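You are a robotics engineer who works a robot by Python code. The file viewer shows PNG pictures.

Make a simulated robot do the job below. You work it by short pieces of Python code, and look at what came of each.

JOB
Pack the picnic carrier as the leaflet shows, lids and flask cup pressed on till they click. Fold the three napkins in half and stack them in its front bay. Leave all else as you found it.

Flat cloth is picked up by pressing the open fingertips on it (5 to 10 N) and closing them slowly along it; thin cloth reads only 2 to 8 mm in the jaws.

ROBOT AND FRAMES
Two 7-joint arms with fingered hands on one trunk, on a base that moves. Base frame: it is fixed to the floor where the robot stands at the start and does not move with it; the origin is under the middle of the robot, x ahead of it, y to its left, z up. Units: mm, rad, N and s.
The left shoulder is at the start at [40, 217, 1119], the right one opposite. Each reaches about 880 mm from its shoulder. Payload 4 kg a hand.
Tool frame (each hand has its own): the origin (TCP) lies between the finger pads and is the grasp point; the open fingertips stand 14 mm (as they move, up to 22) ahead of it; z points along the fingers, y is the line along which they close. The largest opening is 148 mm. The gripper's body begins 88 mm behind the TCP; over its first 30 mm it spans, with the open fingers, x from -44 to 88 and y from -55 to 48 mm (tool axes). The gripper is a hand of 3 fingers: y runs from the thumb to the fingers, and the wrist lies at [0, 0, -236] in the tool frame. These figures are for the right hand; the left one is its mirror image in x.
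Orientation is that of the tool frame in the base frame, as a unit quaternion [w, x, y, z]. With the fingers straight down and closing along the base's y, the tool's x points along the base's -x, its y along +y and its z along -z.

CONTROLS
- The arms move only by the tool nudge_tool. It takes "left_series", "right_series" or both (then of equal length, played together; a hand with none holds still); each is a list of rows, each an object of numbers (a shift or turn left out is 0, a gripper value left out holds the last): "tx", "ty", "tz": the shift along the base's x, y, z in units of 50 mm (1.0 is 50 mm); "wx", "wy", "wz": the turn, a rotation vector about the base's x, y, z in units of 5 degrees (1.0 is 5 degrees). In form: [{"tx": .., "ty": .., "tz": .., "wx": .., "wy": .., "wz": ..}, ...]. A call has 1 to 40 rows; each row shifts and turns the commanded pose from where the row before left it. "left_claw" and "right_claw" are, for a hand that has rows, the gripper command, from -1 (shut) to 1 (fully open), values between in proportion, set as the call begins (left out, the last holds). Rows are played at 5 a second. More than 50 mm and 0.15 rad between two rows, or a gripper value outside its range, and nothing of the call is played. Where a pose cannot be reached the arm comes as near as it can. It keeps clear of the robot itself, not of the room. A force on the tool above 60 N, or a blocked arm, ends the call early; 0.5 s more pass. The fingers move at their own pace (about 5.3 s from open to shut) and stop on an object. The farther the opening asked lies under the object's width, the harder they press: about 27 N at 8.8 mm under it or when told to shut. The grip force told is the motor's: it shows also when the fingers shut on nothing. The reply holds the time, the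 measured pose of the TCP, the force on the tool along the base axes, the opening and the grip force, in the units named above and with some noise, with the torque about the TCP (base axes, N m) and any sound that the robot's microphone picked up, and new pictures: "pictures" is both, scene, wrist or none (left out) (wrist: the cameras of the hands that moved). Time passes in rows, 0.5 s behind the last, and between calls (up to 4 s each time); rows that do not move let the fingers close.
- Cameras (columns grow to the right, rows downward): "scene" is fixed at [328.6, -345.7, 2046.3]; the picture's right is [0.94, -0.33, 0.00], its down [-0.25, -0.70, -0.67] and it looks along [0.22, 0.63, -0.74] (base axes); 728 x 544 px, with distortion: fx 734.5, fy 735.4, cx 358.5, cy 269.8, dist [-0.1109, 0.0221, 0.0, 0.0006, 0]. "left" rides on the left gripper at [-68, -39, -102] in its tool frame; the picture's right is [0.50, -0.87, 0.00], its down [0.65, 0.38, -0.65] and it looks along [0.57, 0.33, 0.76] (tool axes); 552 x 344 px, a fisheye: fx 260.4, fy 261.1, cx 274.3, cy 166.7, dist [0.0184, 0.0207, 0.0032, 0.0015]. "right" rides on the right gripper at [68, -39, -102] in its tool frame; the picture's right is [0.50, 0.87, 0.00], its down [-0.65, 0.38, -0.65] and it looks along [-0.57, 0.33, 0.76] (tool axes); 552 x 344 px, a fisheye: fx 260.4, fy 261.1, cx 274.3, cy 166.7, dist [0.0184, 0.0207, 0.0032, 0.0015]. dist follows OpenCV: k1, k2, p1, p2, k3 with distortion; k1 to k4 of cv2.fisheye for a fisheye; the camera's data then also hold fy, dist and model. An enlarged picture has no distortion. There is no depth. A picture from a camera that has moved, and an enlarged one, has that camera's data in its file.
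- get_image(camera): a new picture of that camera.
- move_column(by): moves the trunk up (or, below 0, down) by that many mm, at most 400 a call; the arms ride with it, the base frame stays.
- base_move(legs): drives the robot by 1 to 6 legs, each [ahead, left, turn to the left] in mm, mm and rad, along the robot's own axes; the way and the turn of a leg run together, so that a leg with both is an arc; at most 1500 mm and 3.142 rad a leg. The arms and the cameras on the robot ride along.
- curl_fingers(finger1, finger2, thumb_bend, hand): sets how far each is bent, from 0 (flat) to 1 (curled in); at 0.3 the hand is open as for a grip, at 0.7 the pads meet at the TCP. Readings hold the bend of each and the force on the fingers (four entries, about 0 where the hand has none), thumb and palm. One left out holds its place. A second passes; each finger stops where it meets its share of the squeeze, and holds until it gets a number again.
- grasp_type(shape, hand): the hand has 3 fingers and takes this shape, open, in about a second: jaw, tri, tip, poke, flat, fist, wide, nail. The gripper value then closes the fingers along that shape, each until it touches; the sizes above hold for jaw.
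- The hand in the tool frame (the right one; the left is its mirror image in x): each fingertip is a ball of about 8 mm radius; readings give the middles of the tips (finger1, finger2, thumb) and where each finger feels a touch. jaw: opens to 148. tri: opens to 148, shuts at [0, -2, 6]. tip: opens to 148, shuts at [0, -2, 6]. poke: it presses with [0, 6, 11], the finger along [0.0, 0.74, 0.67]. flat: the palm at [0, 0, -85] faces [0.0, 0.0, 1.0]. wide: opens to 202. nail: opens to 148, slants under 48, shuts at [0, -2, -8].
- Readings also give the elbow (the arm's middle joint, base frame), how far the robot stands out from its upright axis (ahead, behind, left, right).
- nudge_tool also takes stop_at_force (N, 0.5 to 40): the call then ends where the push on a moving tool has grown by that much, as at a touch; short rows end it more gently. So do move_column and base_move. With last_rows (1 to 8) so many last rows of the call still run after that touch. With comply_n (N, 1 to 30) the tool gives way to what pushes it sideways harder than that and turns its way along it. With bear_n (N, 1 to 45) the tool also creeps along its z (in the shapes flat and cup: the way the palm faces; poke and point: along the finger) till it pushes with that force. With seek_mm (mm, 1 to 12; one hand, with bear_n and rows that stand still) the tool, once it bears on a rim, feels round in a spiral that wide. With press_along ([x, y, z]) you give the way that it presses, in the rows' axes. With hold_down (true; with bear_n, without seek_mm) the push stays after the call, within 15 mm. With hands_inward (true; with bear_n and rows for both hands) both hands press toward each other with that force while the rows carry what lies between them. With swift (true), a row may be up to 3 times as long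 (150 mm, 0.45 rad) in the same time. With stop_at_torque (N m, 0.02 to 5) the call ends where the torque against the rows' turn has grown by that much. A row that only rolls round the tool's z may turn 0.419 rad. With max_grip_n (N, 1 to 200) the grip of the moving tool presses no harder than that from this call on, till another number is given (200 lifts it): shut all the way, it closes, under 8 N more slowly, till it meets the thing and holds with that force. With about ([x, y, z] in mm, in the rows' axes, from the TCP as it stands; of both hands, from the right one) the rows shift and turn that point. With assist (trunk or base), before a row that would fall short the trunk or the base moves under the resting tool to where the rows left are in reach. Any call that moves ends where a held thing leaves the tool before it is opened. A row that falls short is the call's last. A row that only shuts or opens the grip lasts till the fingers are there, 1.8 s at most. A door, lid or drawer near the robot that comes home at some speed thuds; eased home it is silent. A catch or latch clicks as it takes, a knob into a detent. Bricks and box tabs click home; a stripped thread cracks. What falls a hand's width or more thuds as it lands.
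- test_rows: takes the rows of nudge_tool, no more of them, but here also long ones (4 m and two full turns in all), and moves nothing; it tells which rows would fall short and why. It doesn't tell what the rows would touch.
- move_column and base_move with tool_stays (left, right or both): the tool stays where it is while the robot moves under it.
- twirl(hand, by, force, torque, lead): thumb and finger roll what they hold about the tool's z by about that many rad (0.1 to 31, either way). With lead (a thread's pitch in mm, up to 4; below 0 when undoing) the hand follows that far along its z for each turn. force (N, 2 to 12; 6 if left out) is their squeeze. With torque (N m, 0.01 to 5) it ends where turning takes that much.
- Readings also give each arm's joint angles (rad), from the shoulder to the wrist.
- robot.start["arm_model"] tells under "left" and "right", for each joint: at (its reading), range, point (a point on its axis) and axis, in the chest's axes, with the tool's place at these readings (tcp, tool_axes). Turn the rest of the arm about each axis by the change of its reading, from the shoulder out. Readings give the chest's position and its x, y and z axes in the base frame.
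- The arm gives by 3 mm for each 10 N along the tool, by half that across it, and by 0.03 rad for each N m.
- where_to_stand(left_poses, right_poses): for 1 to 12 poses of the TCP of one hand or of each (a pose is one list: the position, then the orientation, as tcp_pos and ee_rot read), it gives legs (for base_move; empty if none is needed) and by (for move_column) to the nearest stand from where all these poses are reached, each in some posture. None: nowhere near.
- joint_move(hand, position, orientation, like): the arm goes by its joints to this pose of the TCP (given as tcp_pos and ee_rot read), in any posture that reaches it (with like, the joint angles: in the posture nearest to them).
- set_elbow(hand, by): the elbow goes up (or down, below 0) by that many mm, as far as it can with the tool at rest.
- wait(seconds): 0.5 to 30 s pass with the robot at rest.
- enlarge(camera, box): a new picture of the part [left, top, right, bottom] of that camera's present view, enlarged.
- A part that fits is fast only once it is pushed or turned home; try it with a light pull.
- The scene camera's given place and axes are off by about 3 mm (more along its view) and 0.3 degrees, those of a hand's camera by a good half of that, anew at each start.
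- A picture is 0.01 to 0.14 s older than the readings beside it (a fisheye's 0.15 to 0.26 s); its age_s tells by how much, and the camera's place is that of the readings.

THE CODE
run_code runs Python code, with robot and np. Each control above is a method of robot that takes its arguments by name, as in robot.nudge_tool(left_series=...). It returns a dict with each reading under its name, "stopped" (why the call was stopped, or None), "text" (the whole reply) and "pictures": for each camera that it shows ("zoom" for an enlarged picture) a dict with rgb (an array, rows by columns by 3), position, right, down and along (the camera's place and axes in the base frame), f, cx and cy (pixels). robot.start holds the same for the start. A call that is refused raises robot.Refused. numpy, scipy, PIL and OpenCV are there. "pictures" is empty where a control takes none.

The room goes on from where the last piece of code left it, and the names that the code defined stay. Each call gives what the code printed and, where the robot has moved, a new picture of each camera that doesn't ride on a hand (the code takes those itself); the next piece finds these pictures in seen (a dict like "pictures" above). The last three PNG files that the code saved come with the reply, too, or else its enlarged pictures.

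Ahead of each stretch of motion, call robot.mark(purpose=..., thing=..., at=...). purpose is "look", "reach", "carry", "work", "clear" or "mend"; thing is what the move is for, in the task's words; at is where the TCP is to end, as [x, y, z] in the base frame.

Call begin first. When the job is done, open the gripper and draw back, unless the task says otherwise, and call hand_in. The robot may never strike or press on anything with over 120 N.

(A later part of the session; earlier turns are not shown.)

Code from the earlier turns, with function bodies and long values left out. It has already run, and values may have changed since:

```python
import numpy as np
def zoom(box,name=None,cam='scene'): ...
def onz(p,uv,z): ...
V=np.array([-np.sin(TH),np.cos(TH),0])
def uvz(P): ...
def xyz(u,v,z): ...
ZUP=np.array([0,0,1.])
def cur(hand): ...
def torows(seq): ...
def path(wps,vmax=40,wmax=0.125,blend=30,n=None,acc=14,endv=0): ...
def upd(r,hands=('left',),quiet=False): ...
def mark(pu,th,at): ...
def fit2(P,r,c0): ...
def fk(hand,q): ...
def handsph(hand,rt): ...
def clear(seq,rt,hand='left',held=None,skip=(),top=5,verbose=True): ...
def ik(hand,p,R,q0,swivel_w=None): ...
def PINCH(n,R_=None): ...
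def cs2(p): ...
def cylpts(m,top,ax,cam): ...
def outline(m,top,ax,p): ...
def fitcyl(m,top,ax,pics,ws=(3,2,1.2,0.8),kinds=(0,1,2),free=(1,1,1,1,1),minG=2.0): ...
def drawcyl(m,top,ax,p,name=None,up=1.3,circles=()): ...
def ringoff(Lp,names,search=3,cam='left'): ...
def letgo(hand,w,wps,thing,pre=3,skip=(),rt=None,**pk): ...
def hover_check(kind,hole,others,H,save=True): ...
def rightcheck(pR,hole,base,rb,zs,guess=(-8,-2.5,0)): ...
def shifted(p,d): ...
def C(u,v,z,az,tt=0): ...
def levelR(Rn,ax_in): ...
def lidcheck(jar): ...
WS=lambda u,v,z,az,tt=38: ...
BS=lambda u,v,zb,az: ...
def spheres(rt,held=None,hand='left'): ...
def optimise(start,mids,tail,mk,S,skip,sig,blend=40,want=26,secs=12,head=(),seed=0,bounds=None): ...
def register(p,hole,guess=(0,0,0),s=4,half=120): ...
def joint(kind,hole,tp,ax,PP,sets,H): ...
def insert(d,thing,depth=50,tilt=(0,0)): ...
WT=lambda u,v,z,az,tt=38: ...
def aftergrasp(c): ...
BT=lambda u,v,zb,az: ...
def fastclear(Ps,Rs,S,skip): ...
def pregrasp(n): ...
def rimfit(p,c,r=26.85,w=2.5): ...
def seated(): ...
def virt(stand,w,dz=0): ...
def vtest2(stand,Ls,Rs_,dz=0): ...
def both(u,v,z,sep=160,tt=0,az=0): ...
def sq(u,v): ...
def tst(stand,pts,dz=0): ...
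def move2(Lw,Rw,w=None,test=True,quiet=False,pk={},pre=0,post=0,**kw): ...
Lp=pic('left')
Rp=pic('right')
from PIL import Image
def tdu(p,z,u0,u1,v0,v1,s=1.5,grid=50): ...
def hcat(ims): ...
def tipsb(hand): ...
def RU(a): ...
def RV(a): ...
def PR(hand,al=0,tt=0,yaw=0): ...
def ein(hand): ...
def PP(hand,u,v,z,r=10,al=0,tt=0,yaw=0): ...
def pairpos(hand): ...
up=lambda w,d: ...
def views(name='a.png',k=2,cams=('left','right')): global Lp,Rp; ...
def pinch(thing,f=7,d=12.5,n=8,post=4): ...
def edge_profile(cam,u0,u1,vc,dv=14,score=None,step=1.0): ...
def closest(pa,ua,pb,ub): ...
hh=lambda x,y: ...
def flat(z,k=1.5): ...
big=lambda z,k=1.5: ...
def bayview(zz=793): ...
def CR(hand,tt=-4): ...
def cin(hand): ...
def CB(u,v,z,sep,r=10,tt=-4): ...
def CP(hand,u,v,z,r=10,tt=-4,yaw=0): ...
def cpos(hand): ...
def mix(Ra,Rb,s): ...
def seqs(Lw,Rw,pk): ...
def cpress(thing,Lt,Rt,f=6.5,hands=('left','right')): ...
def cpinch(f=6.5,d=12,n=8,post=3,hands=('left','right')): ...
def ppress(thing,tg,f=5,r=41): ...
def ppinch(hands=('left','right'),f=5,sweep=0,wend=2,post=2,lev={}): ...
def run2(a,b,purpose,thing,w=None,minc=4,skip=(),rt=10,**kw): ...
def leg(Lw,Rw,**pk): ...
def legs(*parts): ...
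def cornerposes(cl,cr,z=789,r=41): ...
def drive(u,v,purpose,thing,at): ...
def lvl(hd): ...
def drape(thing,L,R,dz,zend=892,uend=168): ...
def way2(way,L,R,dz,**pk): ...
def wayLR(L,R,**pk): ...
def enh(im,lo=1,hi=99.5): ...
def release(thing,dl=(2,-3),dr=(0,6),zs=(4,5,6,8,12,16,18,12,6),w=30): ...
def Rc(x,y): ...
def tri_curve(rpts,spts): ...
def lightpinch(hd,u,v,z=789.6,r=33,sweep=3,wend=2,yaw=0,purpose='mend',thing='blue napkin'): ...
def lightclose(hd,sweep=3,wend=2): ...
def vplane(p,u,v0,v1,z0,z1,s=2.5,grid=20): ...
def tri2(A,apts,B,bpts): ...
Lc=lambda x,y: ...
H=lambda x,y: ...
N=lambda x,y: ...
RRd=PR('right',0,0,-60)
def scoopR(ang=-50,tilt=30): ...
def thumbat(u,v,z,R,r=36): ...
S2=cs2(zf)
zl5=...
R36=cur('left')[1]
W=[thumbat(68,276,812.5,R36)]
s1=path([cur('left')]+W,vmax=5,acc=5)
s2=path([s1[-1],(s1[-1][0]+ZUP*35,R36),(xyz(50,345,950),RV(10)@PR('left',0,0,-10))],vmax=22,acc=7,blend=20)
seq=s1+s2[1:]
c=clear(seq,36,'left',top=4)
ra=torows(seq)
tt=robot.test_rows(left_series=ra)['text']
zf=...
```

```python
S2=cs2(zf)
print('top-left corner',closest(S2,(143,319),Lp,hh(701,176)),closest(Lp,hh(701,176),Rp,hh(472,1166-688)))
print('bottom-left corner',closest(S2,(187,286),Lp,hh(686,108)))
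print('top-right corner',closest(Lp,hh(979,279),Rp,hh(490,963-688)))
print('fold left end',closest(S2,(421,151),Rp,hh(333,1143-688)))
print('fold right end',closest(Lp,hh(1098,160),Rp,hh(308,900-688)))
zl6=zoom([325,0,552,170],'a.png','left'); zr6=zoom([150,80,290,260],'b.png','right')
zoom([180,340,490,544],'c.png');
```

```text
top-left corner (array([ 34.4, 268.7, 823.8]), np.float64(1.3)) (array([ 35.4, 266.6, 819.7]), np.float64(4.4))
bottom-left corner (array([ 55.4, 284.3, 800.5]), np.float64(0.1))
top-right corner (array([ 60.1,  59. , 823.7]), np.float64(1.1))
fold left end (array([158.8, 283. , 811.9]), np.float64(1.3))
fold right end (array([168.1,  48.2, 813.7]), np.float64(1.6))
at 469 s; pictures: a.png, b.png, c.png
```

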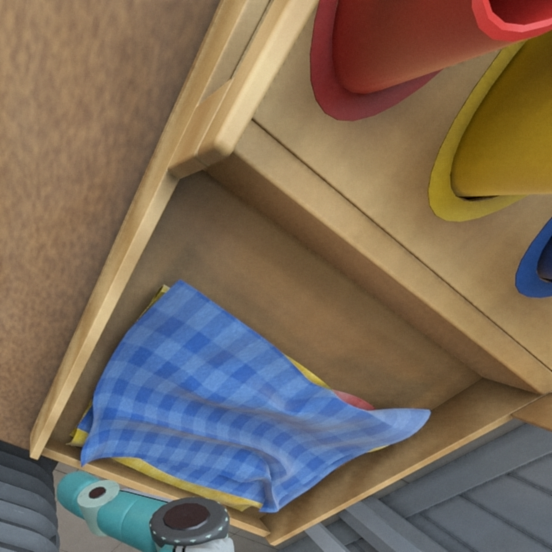

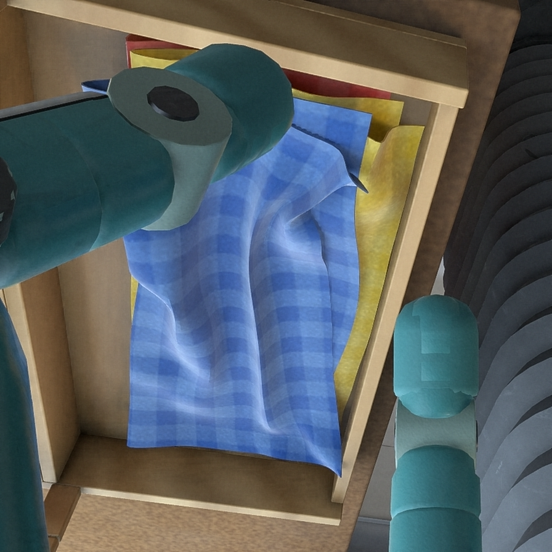

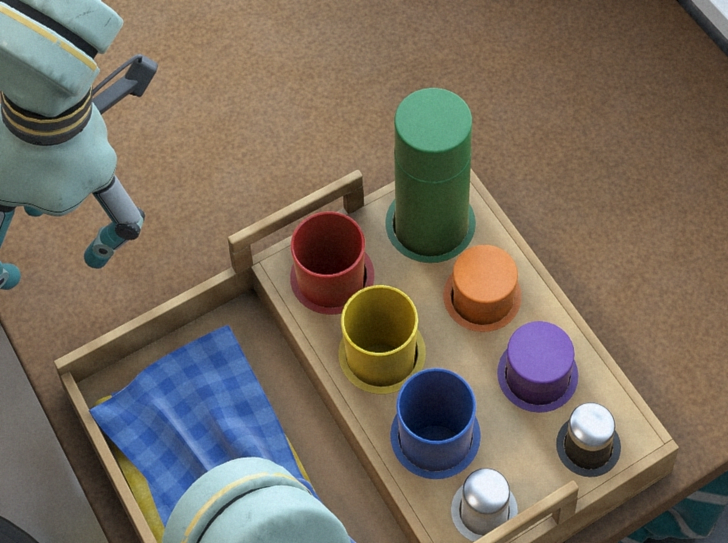

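```python
RLd=PR('left',0,0,60)
a,b=legs(([(xyz(74,262,880),RLd),(xyz(76,256,836),RLd)],[(xyz(78,62,880),RRd),(xyz(80,68,836),RRd)],dict(vmax=24,acc=8,blend=22,endv=5)))
a2,b2=leg([a[-1],(xyz(76,256,816),RLd),(xyz(83,276,816),RLd)],[b[-1],(xyz(80,68,816),RRd),(xyz(79,52,816),RRd)],vmax=5,acc=8,blend=3)
print(len(a),len(a2),clear(a2,10,'left',verbose=False)[:2],clear([(p+2*V,R) for p,R in b2],10,'right',verbose=False)[:2])
r=run2(a,b,'mend','blue napkin',w=5,rt=22)
if r and not r['stopped']:
    a2,b2=legs(([(xyz(76,256,816),RLd),(xyz(83,276,816),RLd)],[(xyz(80,68,816),RRd),(xyz(79,52,816),RRd)],dict(vmax=5,acc=8,blend=3)))
    r=run2(a2,b2,'mend','blue napkin',minc=3)
views()
hcat([tdu(Lp,806,20,220,10,330,2.2,20),tdu(Rp,806,20,220,10,330,2.2,20)]).save('b.png')
```

```text
16 10 [(4, 'wF', 'f1', 4.3), (11, 'wL', 'th', 9.0)] [(6, 'wF', 'f1', 7.0), (7, 'wR', 'f1', 9.0)]
  clearance: [(5, 'wF', 'f1', 15.0), (31, 'wL', 'f1', 15.0)] of 15
  clearance: [(9, 'wF', 'f1', 15.0), (24, 'wR', 'th', 15.0)] of 15
t 472.3 stopped: None
left uvz [ 76.1 256.4 836.4] F [0.4, -0.3, 0.2] T [0.05, 0.05, 0.01] w 4.5 gf 0.2 bend [0.69, 0.69, 0.69] ff [0.0, 0.1, 0.0, 0.0, 0.1, 0.0]
  tips [[-9.7, 4.5, 5.6], [8.4, 5.1, 6.0], [0.0, -11.4, 5.7]] q [1.339, -0.026, -1.47, 1.799, -2.52, 2.136, 1.569] elbow [ 101.7  534.4 1038. ]
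right uvz [ 79.5  67.9 836.7] F [0.1, 0.3, 0.6] T [-0.02, 0.01, -0.01] w 4.8 gf 0.1 bend [0.69, 0.69, 0.69] ff [0.0, 0.0, 0.0, 0.1, 0.0, 0.0]
  tips [[9.2, 5.1, 5.8], [-9.4, 4.3, 6.4], [-0.3, -10.0, 5.9]] q [1.635, 1.096, -1.822, 2.272, -2.187, 1.684, 1.201] elbow [ -53.9 -172.8 1124. ]
  extra {"left joints allow a turn about the tool's z of": [4.887, -1.571], "right joints allow a turn about the tool's z of": [1.92, -4.363]}
  clearance: [(4, 'wF', 'f1', 4.3), (11, 'wL', 'th', 9.0)] of 9
  clearance: [(6, 'wF', 'f1', 7.0), (7, 'wR', 'f1', 9.0)] of 9
t 474.8 stopped: None
left uvz [ 83.1 276.3 816.6] F [0.2, -0.4, -0.1] T [0.09, 0.01, 0.0] w 4.5 gf 0.1 bend [0.69, 0.69, 0.69] ff [0.1, 0.1, 0.0, 0.1, 0.0, 0.0]
  tips [[-9.7, 4.5, 5.6], [8.4, 5.1, 6.0], [0.0, -11.4, 5.7]] q [1.339, 0.035, -1.525, 1.824, -2.478, 2.044, 1.607] elbow [ 102.9  555.6 1035. ]
right uvz [ 78.9  51.9 816. ] F [0.3, 0.8, 0.2] T [-0.09, 0.06, -0.01] w 4.8 gf 0.0 bend [0.69, 0.69, 0.69] ff [0.0, 0.0, 0.0, 0.0, 0.0, 0.0]
  tips [[9.2, 5.1, 5.8], [-9.4, 4.3, 6.4], [-0.3, -10.0, 5.9]] q [1.592, 1.134, -1.84, 2.253, -2.225, 1.642, 1.173] elbow [ -65.7 -180.6 1114. ]
  extra {"left joints allow a turn about the tool's z of": [4.887, -1.571], "right joints allow a turn about the tool's z of": [1.92, -4.363]}
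at 475 s; pictures: scene, a.png, b.png
```

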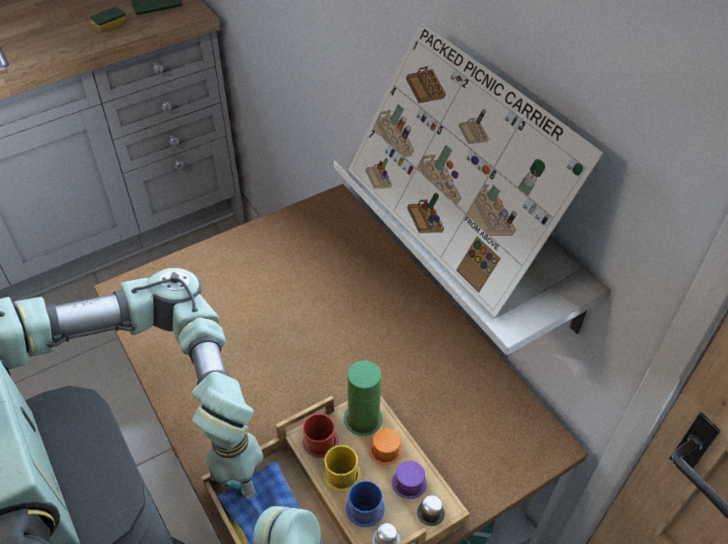

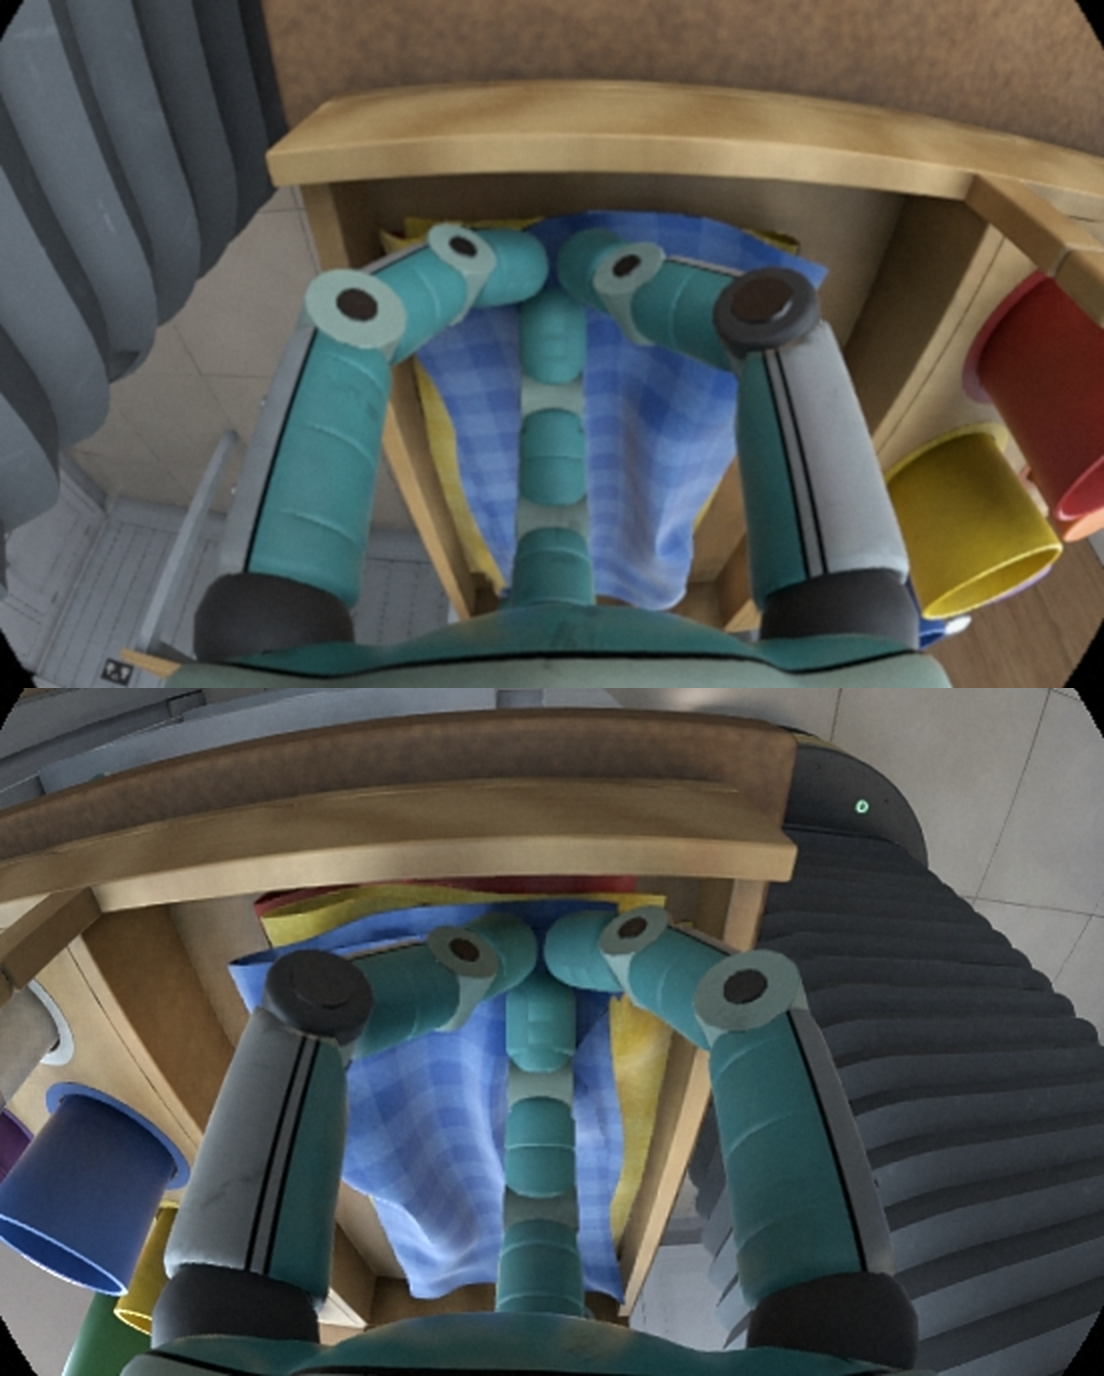

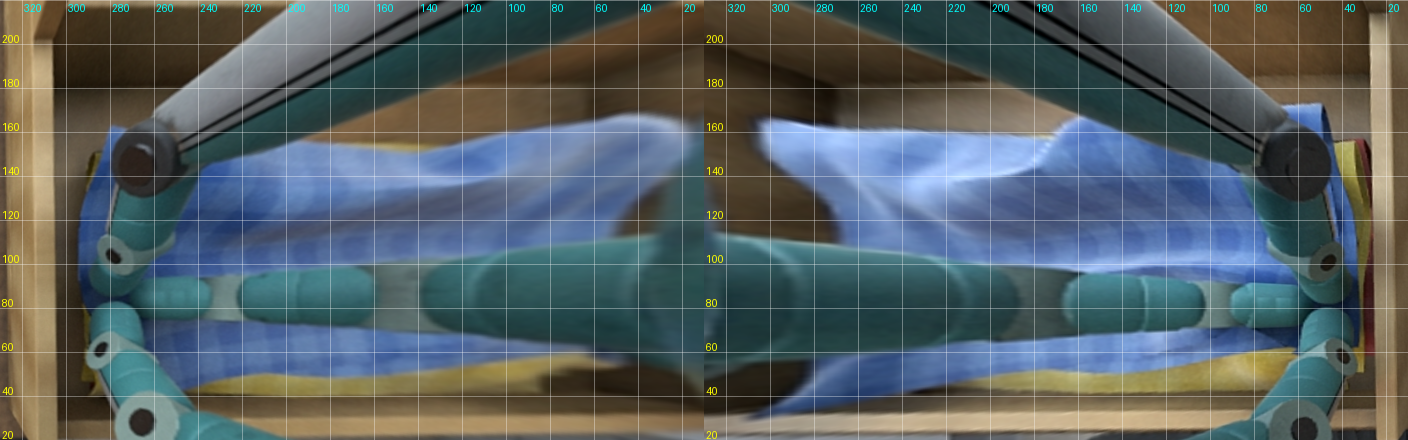

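```python
a,b=legs(([(xyz(83,276,880),RLd),(xyz(55,350,970),PR('left',0,0,45))],[(xyz(79,52,880),RRd),(xyz(50,-25,970),PR('right',0,0,-45))],dict(vmax=20,acc=8,blend=25)))
print([clear([(p+2*V,R)]*2,10+max(0,i-1)*2.8,'right',verbose=False)[0][0] for i,(p,R) in enumerate(b)],[clear([(p,R)]*2,10+max(0,i-1)*2.8,'left',verbose=False)[0][0] for i,(p,R) in enumerate(a)])
r=run2(a,b,'clear','blue napkin',w=90,minc=3)
views()
zf=zoom([190,430,340,544],'c.png')
hcat([tdu(Lp,810,20,220,10,330,2.2,20),tdu(Rp,810,20,220,10,330,2.2,20)]).save('b.png')
```

```text
[6, 8, 12, 21, 34, 48, 63, 78, 93, 107, 118, 125, 127] [9, 12, 16, 23, 36, 49, 63, 78, 93, 108, 118, 124, 125]
  clearance: [(9, 'wF', 'f1', 0.0), (11, 'wL', 'th', 0.0)] of 12
  clearance: [(6, 'wF', 'f1', 0.0), (7, 'wR', 'f1', 0.0)] of 12
t 477.6 stopped: None
left uvz [ 55.2 348.9 969.7] F [0.0, -0.4, -0.3] T [0.09, -0.01, -0.01] w 89.3 gf 0.1 bend [0.46, 0.46, 0.46] ff [0.1, 0.1, 0.0, 0.1, 0.1, 0.0]
  tips [[-46.2, 25.5, 6.2], [46.0, 26.0, 5.3], [0.2, -52.5, 5.9]] q [1.637, 0.202, -1.328, 2.077, -2.166, 2.197, 1.377] elbow [ 108.1  617.8 1150. ]
right uvz [ 50.3 -24.8 970. ] F [-0.3, 0.6, 0.1] T [-0.09, -0.06, 0.0] w 89.3 gf 0.0 bend [0.46, 0.46, 0.46] ff [0.1, 0.1, 0.1, 0.0, 0.0, 0.0]
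  tips [[45.5, 25.5, 6.3], [-45.3, 26.2, 6.0], [-0.1, -53.1, 5.9]] q [2.03, 1.368, -1.756, 2.222, -2.073, 2.136, 0.394] elbow [-152.1 -214.4 1159. ]
  extra {"left joints allow a turn about the tool's z of": [4.538, -2.094], "right joints allow a turn about the tool's z of": [2.618, -3.491]}
at 478 s; pictures: scene, a.png, c.png, b.png
```

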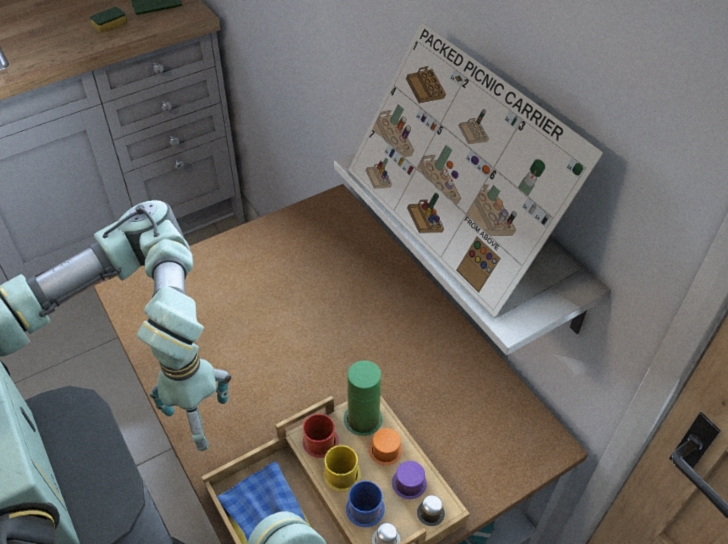

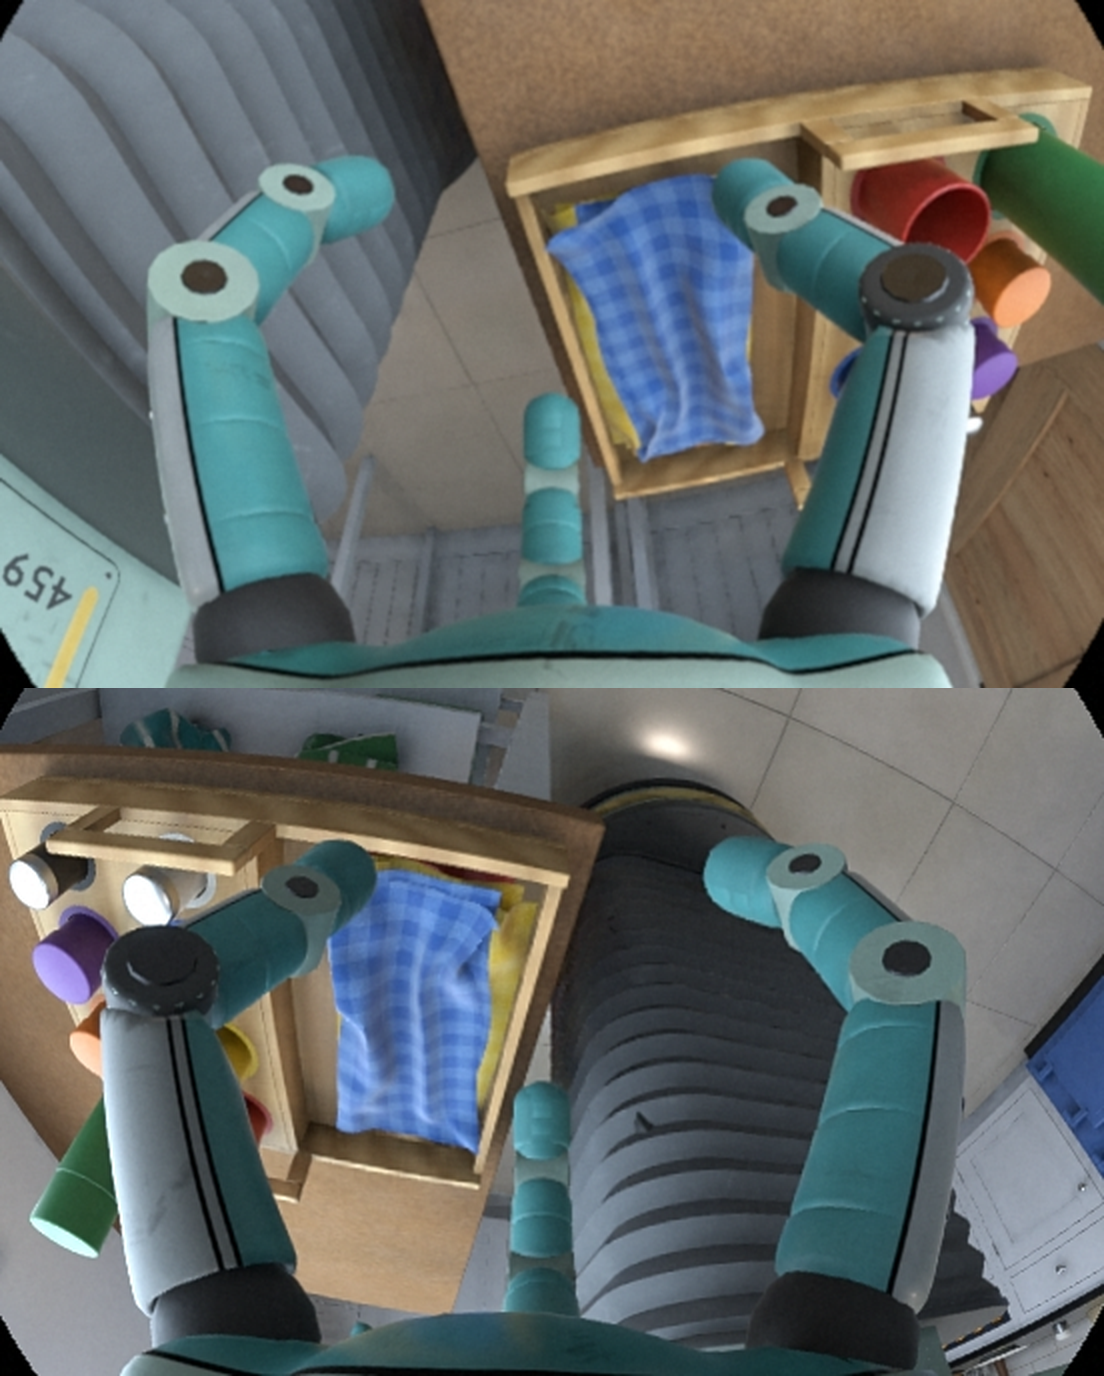

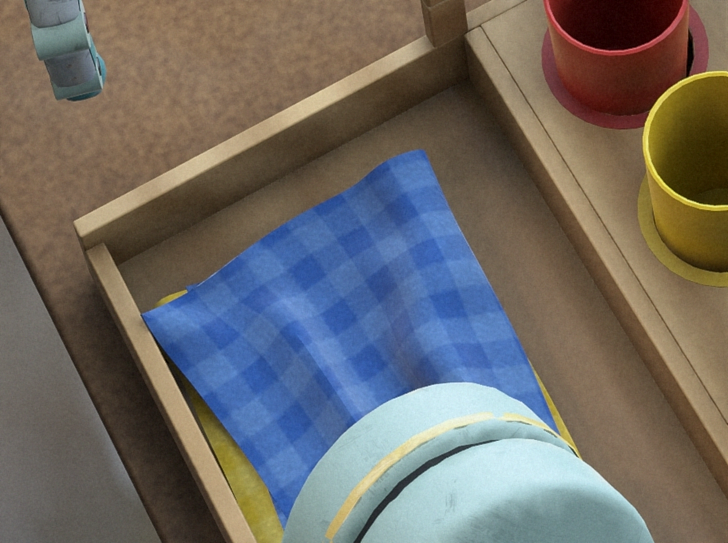

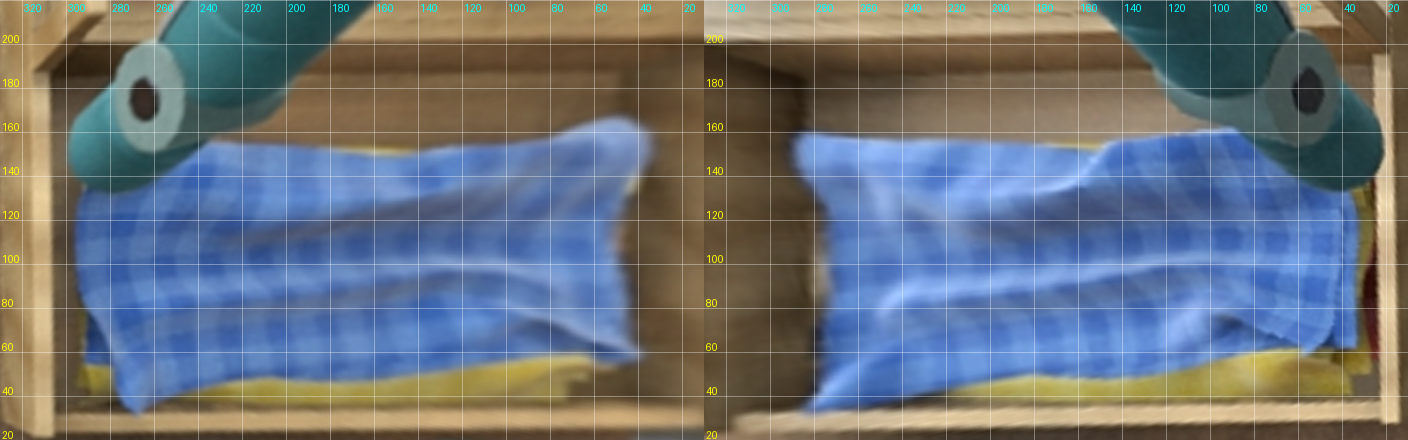

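```python
S2=cs2(zf)
print('top-left',closest(S2,(141,314),Lp,hh(549,245)),'bottom-left',closest(S2,(187,286),Lp,hh(575,205)))
print('top-right',closest(Lp,hh(644,461),Rp,hh(499,925-688)),'bottom-right',np.round(uvz(onz(Rp,np.array([hh(501,892-688)]),803)),1))
zoom([345,15,615,320],'a.png'); zoom([190,345,490,544],'b.png')
hcat([Image.fromarray(zoom([245,20,552,270],None,'left')['rgb']),Image.fromarray(zoom([0,40,300,300],None,'right')['rgb'])]).save('c.png')
```

```text
top-left (array([ 35. , 274.3, 817.5]), np.float64(1.2)) bottom-left (array([ 54.9, 285.5, 798.3]), np.float64(1.3))
top-right (array([ 59.2,  50.4, 817.3]), np.float64(0.9)) bottom-right [ 61.6  37.2 803. ]
at 478 s; pictures: a.png, b.png, c.png
```

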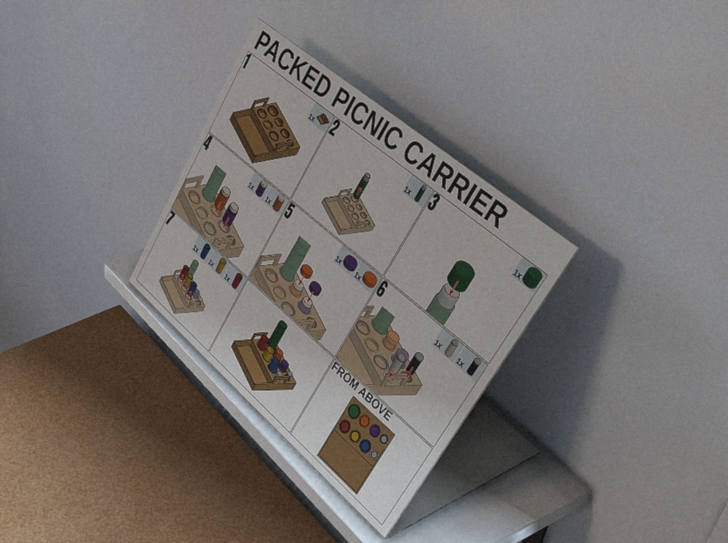

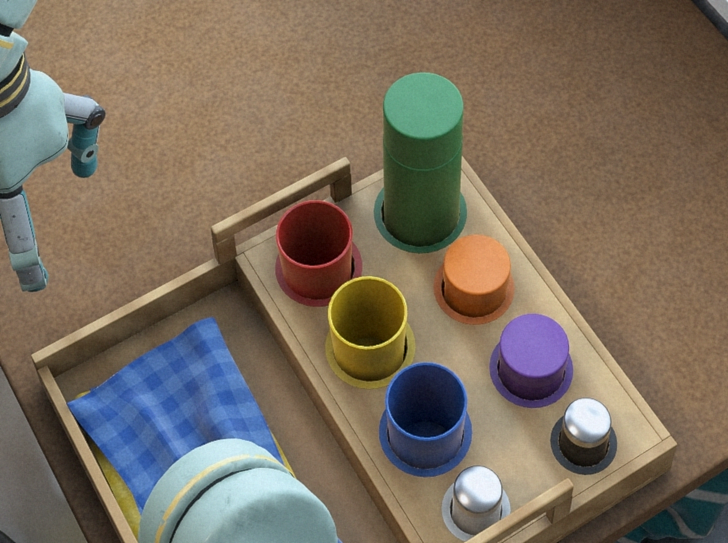

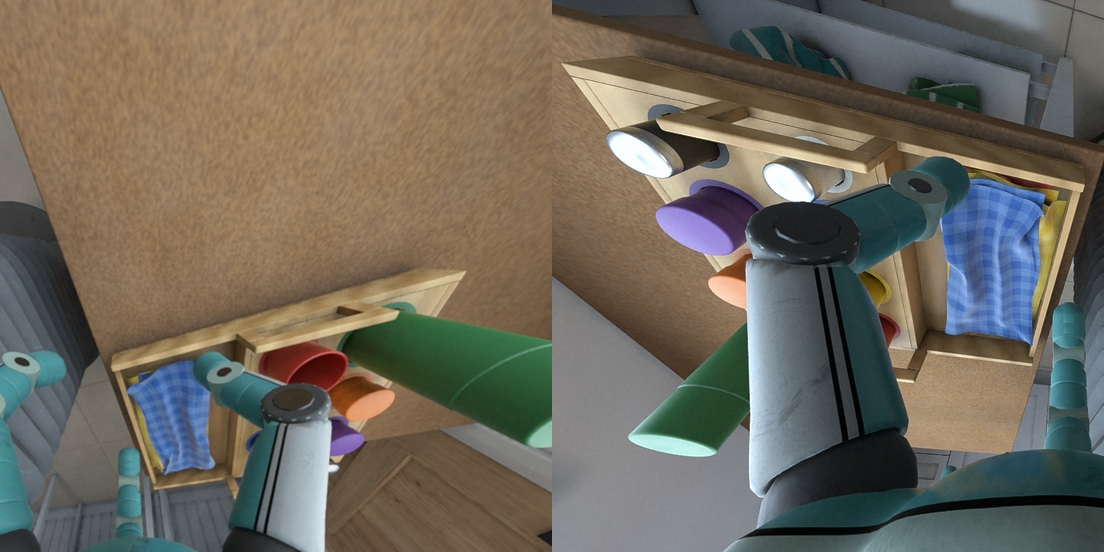

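Request:
hand_in()

```text
Handed in.
```

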